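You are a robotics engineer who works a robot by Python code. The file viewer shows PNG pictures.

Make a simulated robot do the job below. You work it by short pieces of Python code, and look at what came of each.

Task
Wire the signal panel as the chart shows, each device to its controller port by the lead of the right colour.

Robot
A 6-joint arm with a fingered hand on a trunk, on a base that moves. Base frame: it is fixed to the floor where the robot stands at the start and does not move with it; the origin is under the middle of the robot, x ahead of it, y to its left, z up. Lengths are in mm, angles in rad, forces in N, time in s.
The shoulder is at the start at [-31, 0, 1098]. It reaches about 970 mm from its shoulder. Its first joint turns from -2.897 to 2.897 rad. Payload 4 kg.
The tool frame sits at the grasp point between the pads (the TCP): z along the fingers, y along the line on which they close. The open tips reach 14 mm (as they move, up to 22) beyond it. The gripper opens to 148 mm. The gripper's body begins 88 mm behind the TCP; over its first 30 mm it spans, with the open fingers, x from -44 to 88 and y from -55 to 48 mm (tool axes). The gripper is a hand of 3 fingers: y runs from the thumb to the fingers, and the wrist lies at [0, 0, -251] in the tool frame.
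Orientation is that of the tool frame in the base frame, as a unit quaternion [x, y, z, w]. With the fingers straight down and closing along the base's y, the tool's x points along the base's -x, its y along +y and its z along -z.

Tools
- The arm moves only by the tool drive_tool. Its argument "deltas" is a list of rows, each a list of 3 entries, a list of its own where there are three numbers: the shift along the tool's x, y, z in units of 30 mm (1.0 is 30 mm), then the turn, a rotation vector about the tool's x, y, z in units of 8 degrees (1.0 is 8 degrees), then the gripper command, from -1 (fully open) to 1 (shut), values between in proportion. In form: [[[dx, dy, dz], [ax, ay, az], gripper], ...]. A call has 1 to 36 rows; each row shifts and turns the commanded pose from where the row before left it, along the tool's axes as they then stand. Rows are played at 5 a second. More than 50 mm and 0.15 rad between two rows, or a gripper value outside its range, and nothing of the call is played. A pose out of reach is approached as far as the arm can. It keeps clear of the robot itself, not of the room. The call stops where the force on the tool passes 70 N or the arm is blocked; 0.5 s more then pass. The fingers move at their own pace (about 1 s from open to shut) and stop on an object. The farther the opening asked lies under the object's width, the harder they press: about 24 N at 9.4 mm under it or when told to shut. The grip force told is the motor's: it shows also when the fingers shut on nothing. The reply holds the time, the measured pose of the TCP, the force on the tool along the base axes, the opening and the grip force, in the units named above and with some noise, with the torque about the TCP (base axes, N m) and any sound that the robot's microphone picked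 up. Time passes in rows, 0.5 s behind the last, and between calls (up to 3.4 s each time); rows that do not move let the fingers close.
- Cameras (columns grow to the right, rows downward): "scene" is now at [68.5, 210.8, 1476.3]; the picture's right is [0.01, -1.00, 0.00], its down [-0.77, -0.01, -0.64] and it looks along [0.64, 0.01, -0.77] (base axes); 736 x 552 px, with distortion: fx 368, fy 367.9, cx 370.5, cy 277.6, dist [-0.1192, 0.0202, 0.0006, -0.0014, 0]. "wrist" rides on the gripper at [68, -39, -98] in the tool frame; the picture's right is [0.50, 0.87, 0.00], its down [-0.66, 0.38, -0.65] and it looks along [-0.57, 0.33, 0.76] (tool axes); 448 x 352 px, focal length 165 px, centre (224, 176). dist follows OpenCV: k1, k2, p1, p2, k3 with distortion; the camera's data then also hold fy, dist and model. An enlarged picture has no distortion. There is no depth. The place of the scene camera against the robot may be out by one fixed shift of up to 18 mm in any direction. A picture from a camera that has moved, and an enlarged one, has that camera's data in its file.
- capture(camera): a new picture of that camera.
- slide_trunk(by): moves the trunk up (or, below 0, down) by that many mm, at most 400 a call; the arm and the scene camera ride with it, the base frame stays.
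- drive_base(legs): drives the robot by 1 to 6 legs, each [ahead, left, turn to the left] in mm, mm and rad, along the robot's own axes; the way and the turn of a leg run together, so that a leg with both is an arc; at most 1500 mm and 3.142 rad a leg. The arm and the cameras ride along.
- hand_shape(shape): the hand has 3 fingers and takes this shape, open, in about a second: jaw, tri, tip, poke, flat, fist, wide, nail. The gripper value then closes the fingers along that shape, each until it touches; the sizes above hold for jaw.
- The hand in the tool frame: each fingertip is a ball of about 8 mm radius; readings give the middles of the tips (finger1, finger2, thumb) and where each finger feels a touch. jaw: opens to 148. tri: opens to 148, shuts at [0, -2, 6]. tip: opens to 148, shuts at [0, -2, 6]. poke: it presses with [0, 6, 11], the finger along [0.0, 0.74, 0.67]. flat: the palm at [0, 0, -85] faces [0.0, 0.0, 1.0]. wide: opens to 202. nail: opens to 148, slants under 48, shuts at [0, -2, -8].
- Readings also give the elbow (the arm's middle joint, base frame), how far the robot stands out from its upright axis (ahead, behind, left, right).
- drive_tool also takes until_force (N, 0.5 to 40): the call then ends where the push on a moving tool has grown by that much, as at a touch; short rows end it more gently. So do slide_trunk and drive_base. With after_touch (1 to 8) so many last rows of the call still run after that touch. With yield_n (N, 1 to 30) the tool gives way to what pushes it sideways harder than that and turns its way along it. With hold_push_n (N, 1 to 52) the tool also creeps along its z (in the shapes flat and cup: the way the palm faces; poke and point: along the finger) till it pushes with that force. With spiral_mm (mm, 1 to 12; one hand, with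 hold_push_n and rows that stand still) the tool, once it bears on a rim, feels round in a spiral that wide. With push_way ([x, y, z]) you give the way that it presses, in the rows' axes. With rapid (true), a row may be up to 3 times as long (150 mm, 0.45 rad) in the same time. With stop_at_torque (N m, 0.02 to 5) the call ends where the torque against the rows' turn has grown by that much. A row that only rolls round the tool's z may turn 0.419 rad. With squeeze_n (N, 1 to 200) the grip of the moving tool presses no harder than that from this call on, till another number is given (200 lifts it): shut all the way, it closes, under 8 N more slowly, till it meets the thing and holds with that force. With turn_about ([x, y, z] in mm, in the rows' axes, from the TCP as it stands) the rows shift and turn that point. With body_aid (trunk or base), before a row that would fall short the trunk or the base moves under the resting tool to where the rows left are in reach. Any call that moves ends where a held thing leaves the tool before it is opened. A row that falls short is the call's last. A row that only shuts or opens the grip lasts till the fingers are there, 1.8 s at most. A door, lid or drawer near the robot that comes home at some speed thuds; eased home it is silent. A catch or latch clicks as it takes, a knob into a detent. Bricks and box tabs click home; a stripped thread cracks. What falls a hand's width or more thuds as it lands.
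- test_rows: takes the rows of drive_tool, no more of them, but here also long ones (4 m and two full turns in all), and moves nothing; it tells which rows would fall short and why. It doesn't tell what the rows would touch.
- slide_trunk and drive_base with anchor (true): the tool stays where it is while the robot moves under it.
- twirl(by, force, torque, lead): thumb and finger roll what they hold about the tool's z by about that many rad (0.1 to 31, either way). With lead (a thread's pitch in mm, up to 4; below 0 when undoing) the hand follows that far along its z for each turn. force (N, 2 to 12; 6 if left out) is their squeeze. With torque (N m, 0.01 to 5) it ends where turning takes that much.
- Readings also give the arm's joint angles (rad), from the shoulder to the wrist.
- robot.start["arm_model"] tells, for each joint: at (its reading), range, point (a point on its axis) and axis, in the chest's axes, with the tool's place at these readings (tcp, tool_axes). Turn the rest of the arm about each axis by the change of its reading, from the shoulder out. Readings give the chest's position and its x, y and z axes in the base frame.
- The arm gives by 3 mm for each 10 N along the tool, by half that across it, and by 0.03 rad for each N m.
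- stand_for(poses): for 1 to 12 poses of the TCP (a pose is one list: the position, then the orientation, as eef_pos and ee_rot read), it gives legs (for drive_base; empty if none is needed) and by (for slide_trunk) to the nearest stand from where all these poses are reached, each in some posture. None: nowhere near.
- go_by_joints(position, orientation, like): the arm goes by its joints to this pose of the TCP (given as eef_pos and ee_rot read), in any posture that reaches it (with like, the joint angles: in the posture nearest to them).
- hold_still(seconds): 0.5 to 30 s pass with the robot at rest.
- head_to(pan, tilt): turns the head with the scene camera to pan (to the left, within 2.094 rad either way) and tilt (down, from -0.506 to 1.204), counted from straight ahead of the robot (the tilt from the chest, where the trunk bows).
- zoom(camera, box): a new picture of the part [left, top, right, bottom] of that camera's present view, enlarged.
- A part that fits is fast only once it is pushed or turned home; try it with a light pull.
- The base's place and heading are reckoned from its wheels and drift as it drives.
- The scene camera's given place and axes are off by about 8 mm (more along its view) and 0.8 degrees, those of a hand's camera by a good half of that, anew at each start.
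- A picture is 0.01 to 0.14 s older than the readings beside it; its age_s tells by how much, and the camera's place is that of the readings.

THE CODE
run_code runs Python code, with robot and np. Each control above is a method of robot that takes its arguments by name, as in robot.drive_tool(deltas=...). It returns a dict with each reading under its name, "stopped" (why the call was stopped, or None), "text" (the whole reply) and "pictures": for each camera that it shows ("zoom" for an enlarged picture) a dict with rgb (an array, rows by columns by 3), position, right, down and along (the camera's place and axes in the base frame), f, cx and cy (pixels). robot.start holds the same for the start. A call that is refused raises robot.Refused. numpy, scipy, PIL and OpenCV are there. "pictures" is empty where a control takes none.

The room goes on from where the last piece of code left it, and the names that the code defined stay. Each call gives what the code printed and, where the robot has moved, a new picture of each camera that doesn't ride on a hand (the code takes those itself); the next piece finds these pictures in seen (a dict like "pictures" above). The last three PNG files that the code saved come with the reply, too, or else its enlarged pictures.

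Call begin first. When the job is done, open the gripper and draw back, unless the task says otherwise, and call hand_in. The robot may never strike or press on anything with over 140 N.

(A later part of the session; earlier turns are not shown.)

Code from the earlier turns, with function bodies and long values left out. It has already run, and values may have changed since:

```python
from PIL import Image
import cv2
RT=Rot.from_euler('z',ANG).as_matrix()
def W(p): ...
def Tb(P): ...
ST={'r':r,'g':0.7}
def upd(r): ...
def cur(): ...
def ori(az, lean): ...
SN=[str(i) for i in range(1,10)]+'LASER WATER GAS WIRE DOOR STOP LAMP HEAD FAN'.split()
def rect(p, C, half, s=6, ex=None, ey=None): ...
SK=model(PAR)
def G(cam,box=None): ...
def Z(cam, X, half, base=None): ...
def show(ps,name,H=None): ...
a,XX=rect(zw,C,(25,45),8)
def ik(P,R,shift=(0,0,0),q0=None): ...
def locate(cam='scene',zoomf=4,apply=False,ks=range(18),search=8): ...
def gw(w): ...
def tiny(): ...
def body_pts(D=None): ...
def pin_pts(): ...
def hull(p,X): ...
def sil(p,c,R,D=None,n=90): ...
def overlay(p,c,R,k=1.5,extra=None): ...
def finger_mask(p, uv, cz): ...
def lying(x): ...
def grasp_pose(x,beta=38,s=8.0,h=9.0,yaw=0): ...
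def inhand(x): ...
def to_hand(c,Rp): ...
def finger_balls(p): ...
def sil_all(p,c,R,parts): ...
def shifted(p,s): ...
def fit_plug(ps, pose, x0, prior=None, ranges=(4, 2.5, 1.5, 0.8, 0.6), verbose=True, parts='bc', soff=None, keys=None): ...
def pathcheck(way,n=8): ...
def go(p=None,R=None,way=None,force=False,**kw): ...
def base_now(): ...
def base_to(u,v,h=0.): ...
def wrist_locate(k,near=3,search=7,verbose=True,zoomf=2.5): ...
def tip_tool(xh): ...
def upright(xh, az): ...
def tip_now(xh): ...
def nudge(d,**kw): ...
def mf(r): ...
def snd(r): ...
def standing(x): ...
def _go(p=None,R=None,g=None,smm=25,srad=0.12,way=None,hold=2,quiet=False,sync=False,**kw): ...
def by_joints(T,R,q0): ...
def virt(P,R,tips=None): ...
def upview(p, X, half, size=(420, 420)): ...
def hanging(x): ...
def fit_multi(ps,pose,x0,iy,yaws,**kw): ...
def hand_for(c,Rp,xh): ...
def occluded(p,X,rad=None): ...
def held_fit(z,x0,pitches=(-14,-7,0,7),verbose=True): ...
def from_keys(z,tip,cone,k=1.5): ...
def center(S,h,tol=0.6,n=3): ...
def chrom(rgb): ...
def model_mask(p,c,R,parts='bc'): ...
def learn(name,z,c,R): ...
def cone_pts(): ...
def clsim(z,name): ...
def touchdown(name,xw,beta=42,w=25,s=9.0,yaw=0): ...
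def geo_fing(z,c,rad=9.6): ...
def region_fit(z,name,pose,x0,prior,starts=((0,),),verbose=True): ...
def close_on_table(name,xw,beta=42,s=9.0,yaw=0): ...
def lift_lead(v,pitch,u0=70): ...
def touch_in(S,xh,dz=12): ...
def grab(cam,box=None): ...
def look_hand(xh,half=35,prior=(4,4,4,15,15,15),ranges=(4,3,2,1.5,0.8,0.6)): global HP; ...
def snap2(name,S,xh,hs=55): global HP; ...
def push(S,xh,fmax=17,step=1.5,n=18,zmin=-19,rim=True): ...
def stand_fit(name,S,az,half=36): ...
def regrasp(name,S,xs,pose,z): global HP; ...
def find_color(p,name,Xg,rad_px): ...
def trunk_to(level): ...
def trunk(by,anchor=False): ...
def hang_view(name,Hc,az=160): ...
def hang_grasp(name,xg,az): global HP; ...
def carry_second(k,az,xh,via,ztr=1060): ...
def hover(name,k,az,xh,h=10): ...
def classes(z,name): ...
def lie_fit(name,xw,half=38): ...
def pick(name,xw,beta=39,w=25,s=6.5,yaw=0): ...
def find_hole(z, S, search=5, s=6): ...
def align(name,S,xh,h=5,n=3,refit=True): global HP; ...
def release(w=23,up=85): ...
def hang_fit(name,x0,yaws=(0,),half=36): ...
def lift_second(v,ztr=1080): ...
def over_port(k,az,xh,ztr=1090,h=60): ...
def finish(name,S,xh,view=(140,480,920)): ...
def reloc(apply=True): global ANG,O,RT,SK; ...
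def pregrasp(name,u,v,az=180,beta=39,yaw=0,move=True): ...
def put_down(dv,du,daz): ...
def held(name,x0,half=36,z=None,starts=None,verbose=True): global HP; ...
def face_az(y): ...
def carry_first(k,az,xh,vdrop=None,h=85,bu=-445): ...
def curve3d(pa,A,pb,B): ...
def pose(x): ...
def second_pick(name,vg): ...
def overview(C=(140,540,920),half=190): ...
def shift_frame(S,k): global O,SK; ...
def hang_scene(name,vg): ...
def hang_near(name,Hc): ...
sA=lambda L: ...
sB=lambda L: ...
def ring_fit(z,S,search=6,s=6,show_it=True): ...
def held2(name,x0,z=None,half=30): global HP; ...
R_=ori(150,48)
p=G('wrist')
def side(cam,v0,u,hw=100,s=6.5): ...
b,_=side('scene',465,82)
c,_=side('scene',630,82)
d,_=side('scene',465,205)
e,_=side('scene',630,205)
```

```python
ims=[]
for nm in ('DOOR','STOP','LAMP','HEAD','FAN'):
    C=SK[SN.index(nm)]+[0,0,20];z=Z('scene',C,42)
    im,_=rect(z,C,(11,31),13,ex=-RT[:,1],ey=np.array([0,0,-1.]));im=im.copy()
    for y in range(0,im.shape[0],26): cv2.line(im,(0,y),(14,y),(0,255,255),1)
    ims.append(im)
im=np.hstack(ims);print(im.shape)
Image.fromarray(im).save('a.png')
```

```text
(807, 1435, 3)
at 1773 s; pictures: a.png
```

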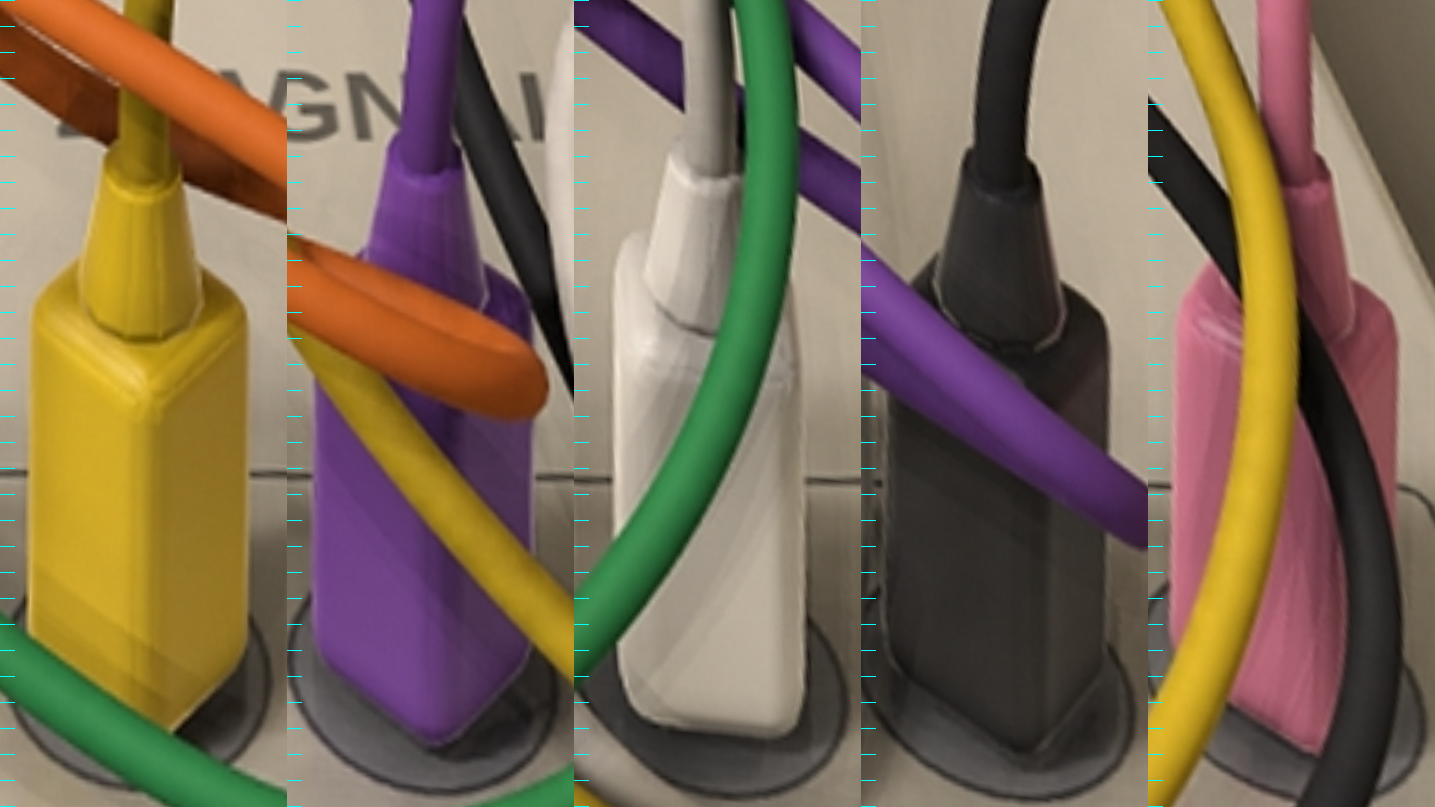

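```python
go(W([-95,470,1000]),ori(150,40),smm=10,quiet=True)
trunk(120)
go(W([-90,250,1200]),ori(170,15),smm=15,quiet=True)
r=go(g=-1.0,hold=8)
upd(robot.hold_still(seconds=3))
print(Tb(cur()[0]),ST['r']['grip_width'],ST['r'].get('touch'))
show([Z('scene',W([140,545,925]),200)],'a.png')
```

```text
trunk [-240.0, 77.0] [ -96.65  469.83 1120.3 ] None
T=[ -88.1  250.3 1199.5] F=[ 0.1 -0.  -0.1] w=148.0 q=[0.46, -0.18, 0.0, 1.78, 0.15, 1.15, -0.31] err=2.0mm 0.5deg  [] []
[ -88.11  250.34 1199.5 ] 148.0 None
at 1787 s; pictures: scene, a.png
```

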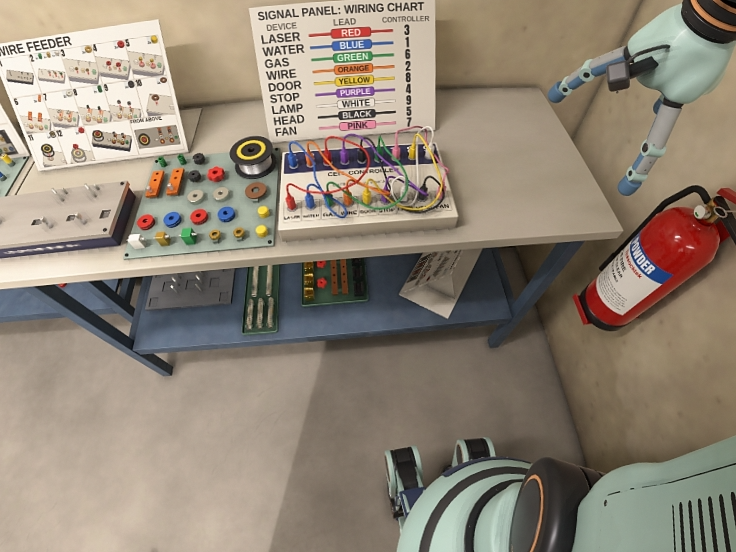

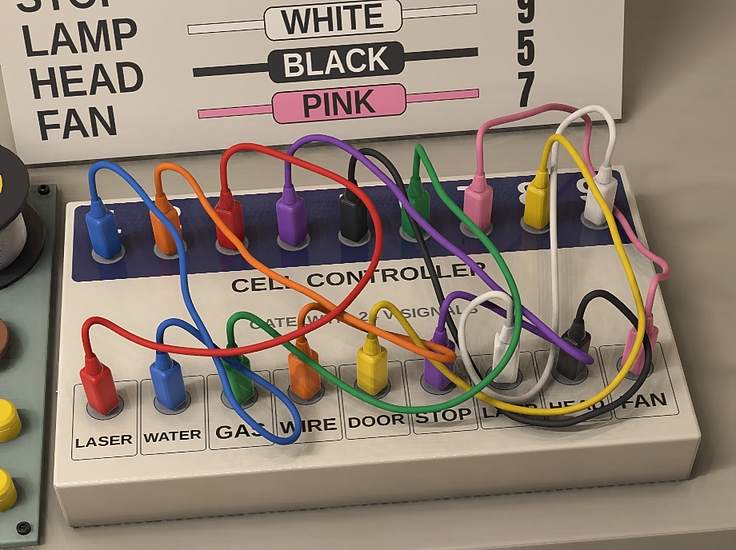

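Request:
hand_in()

```text
Handed in.
```

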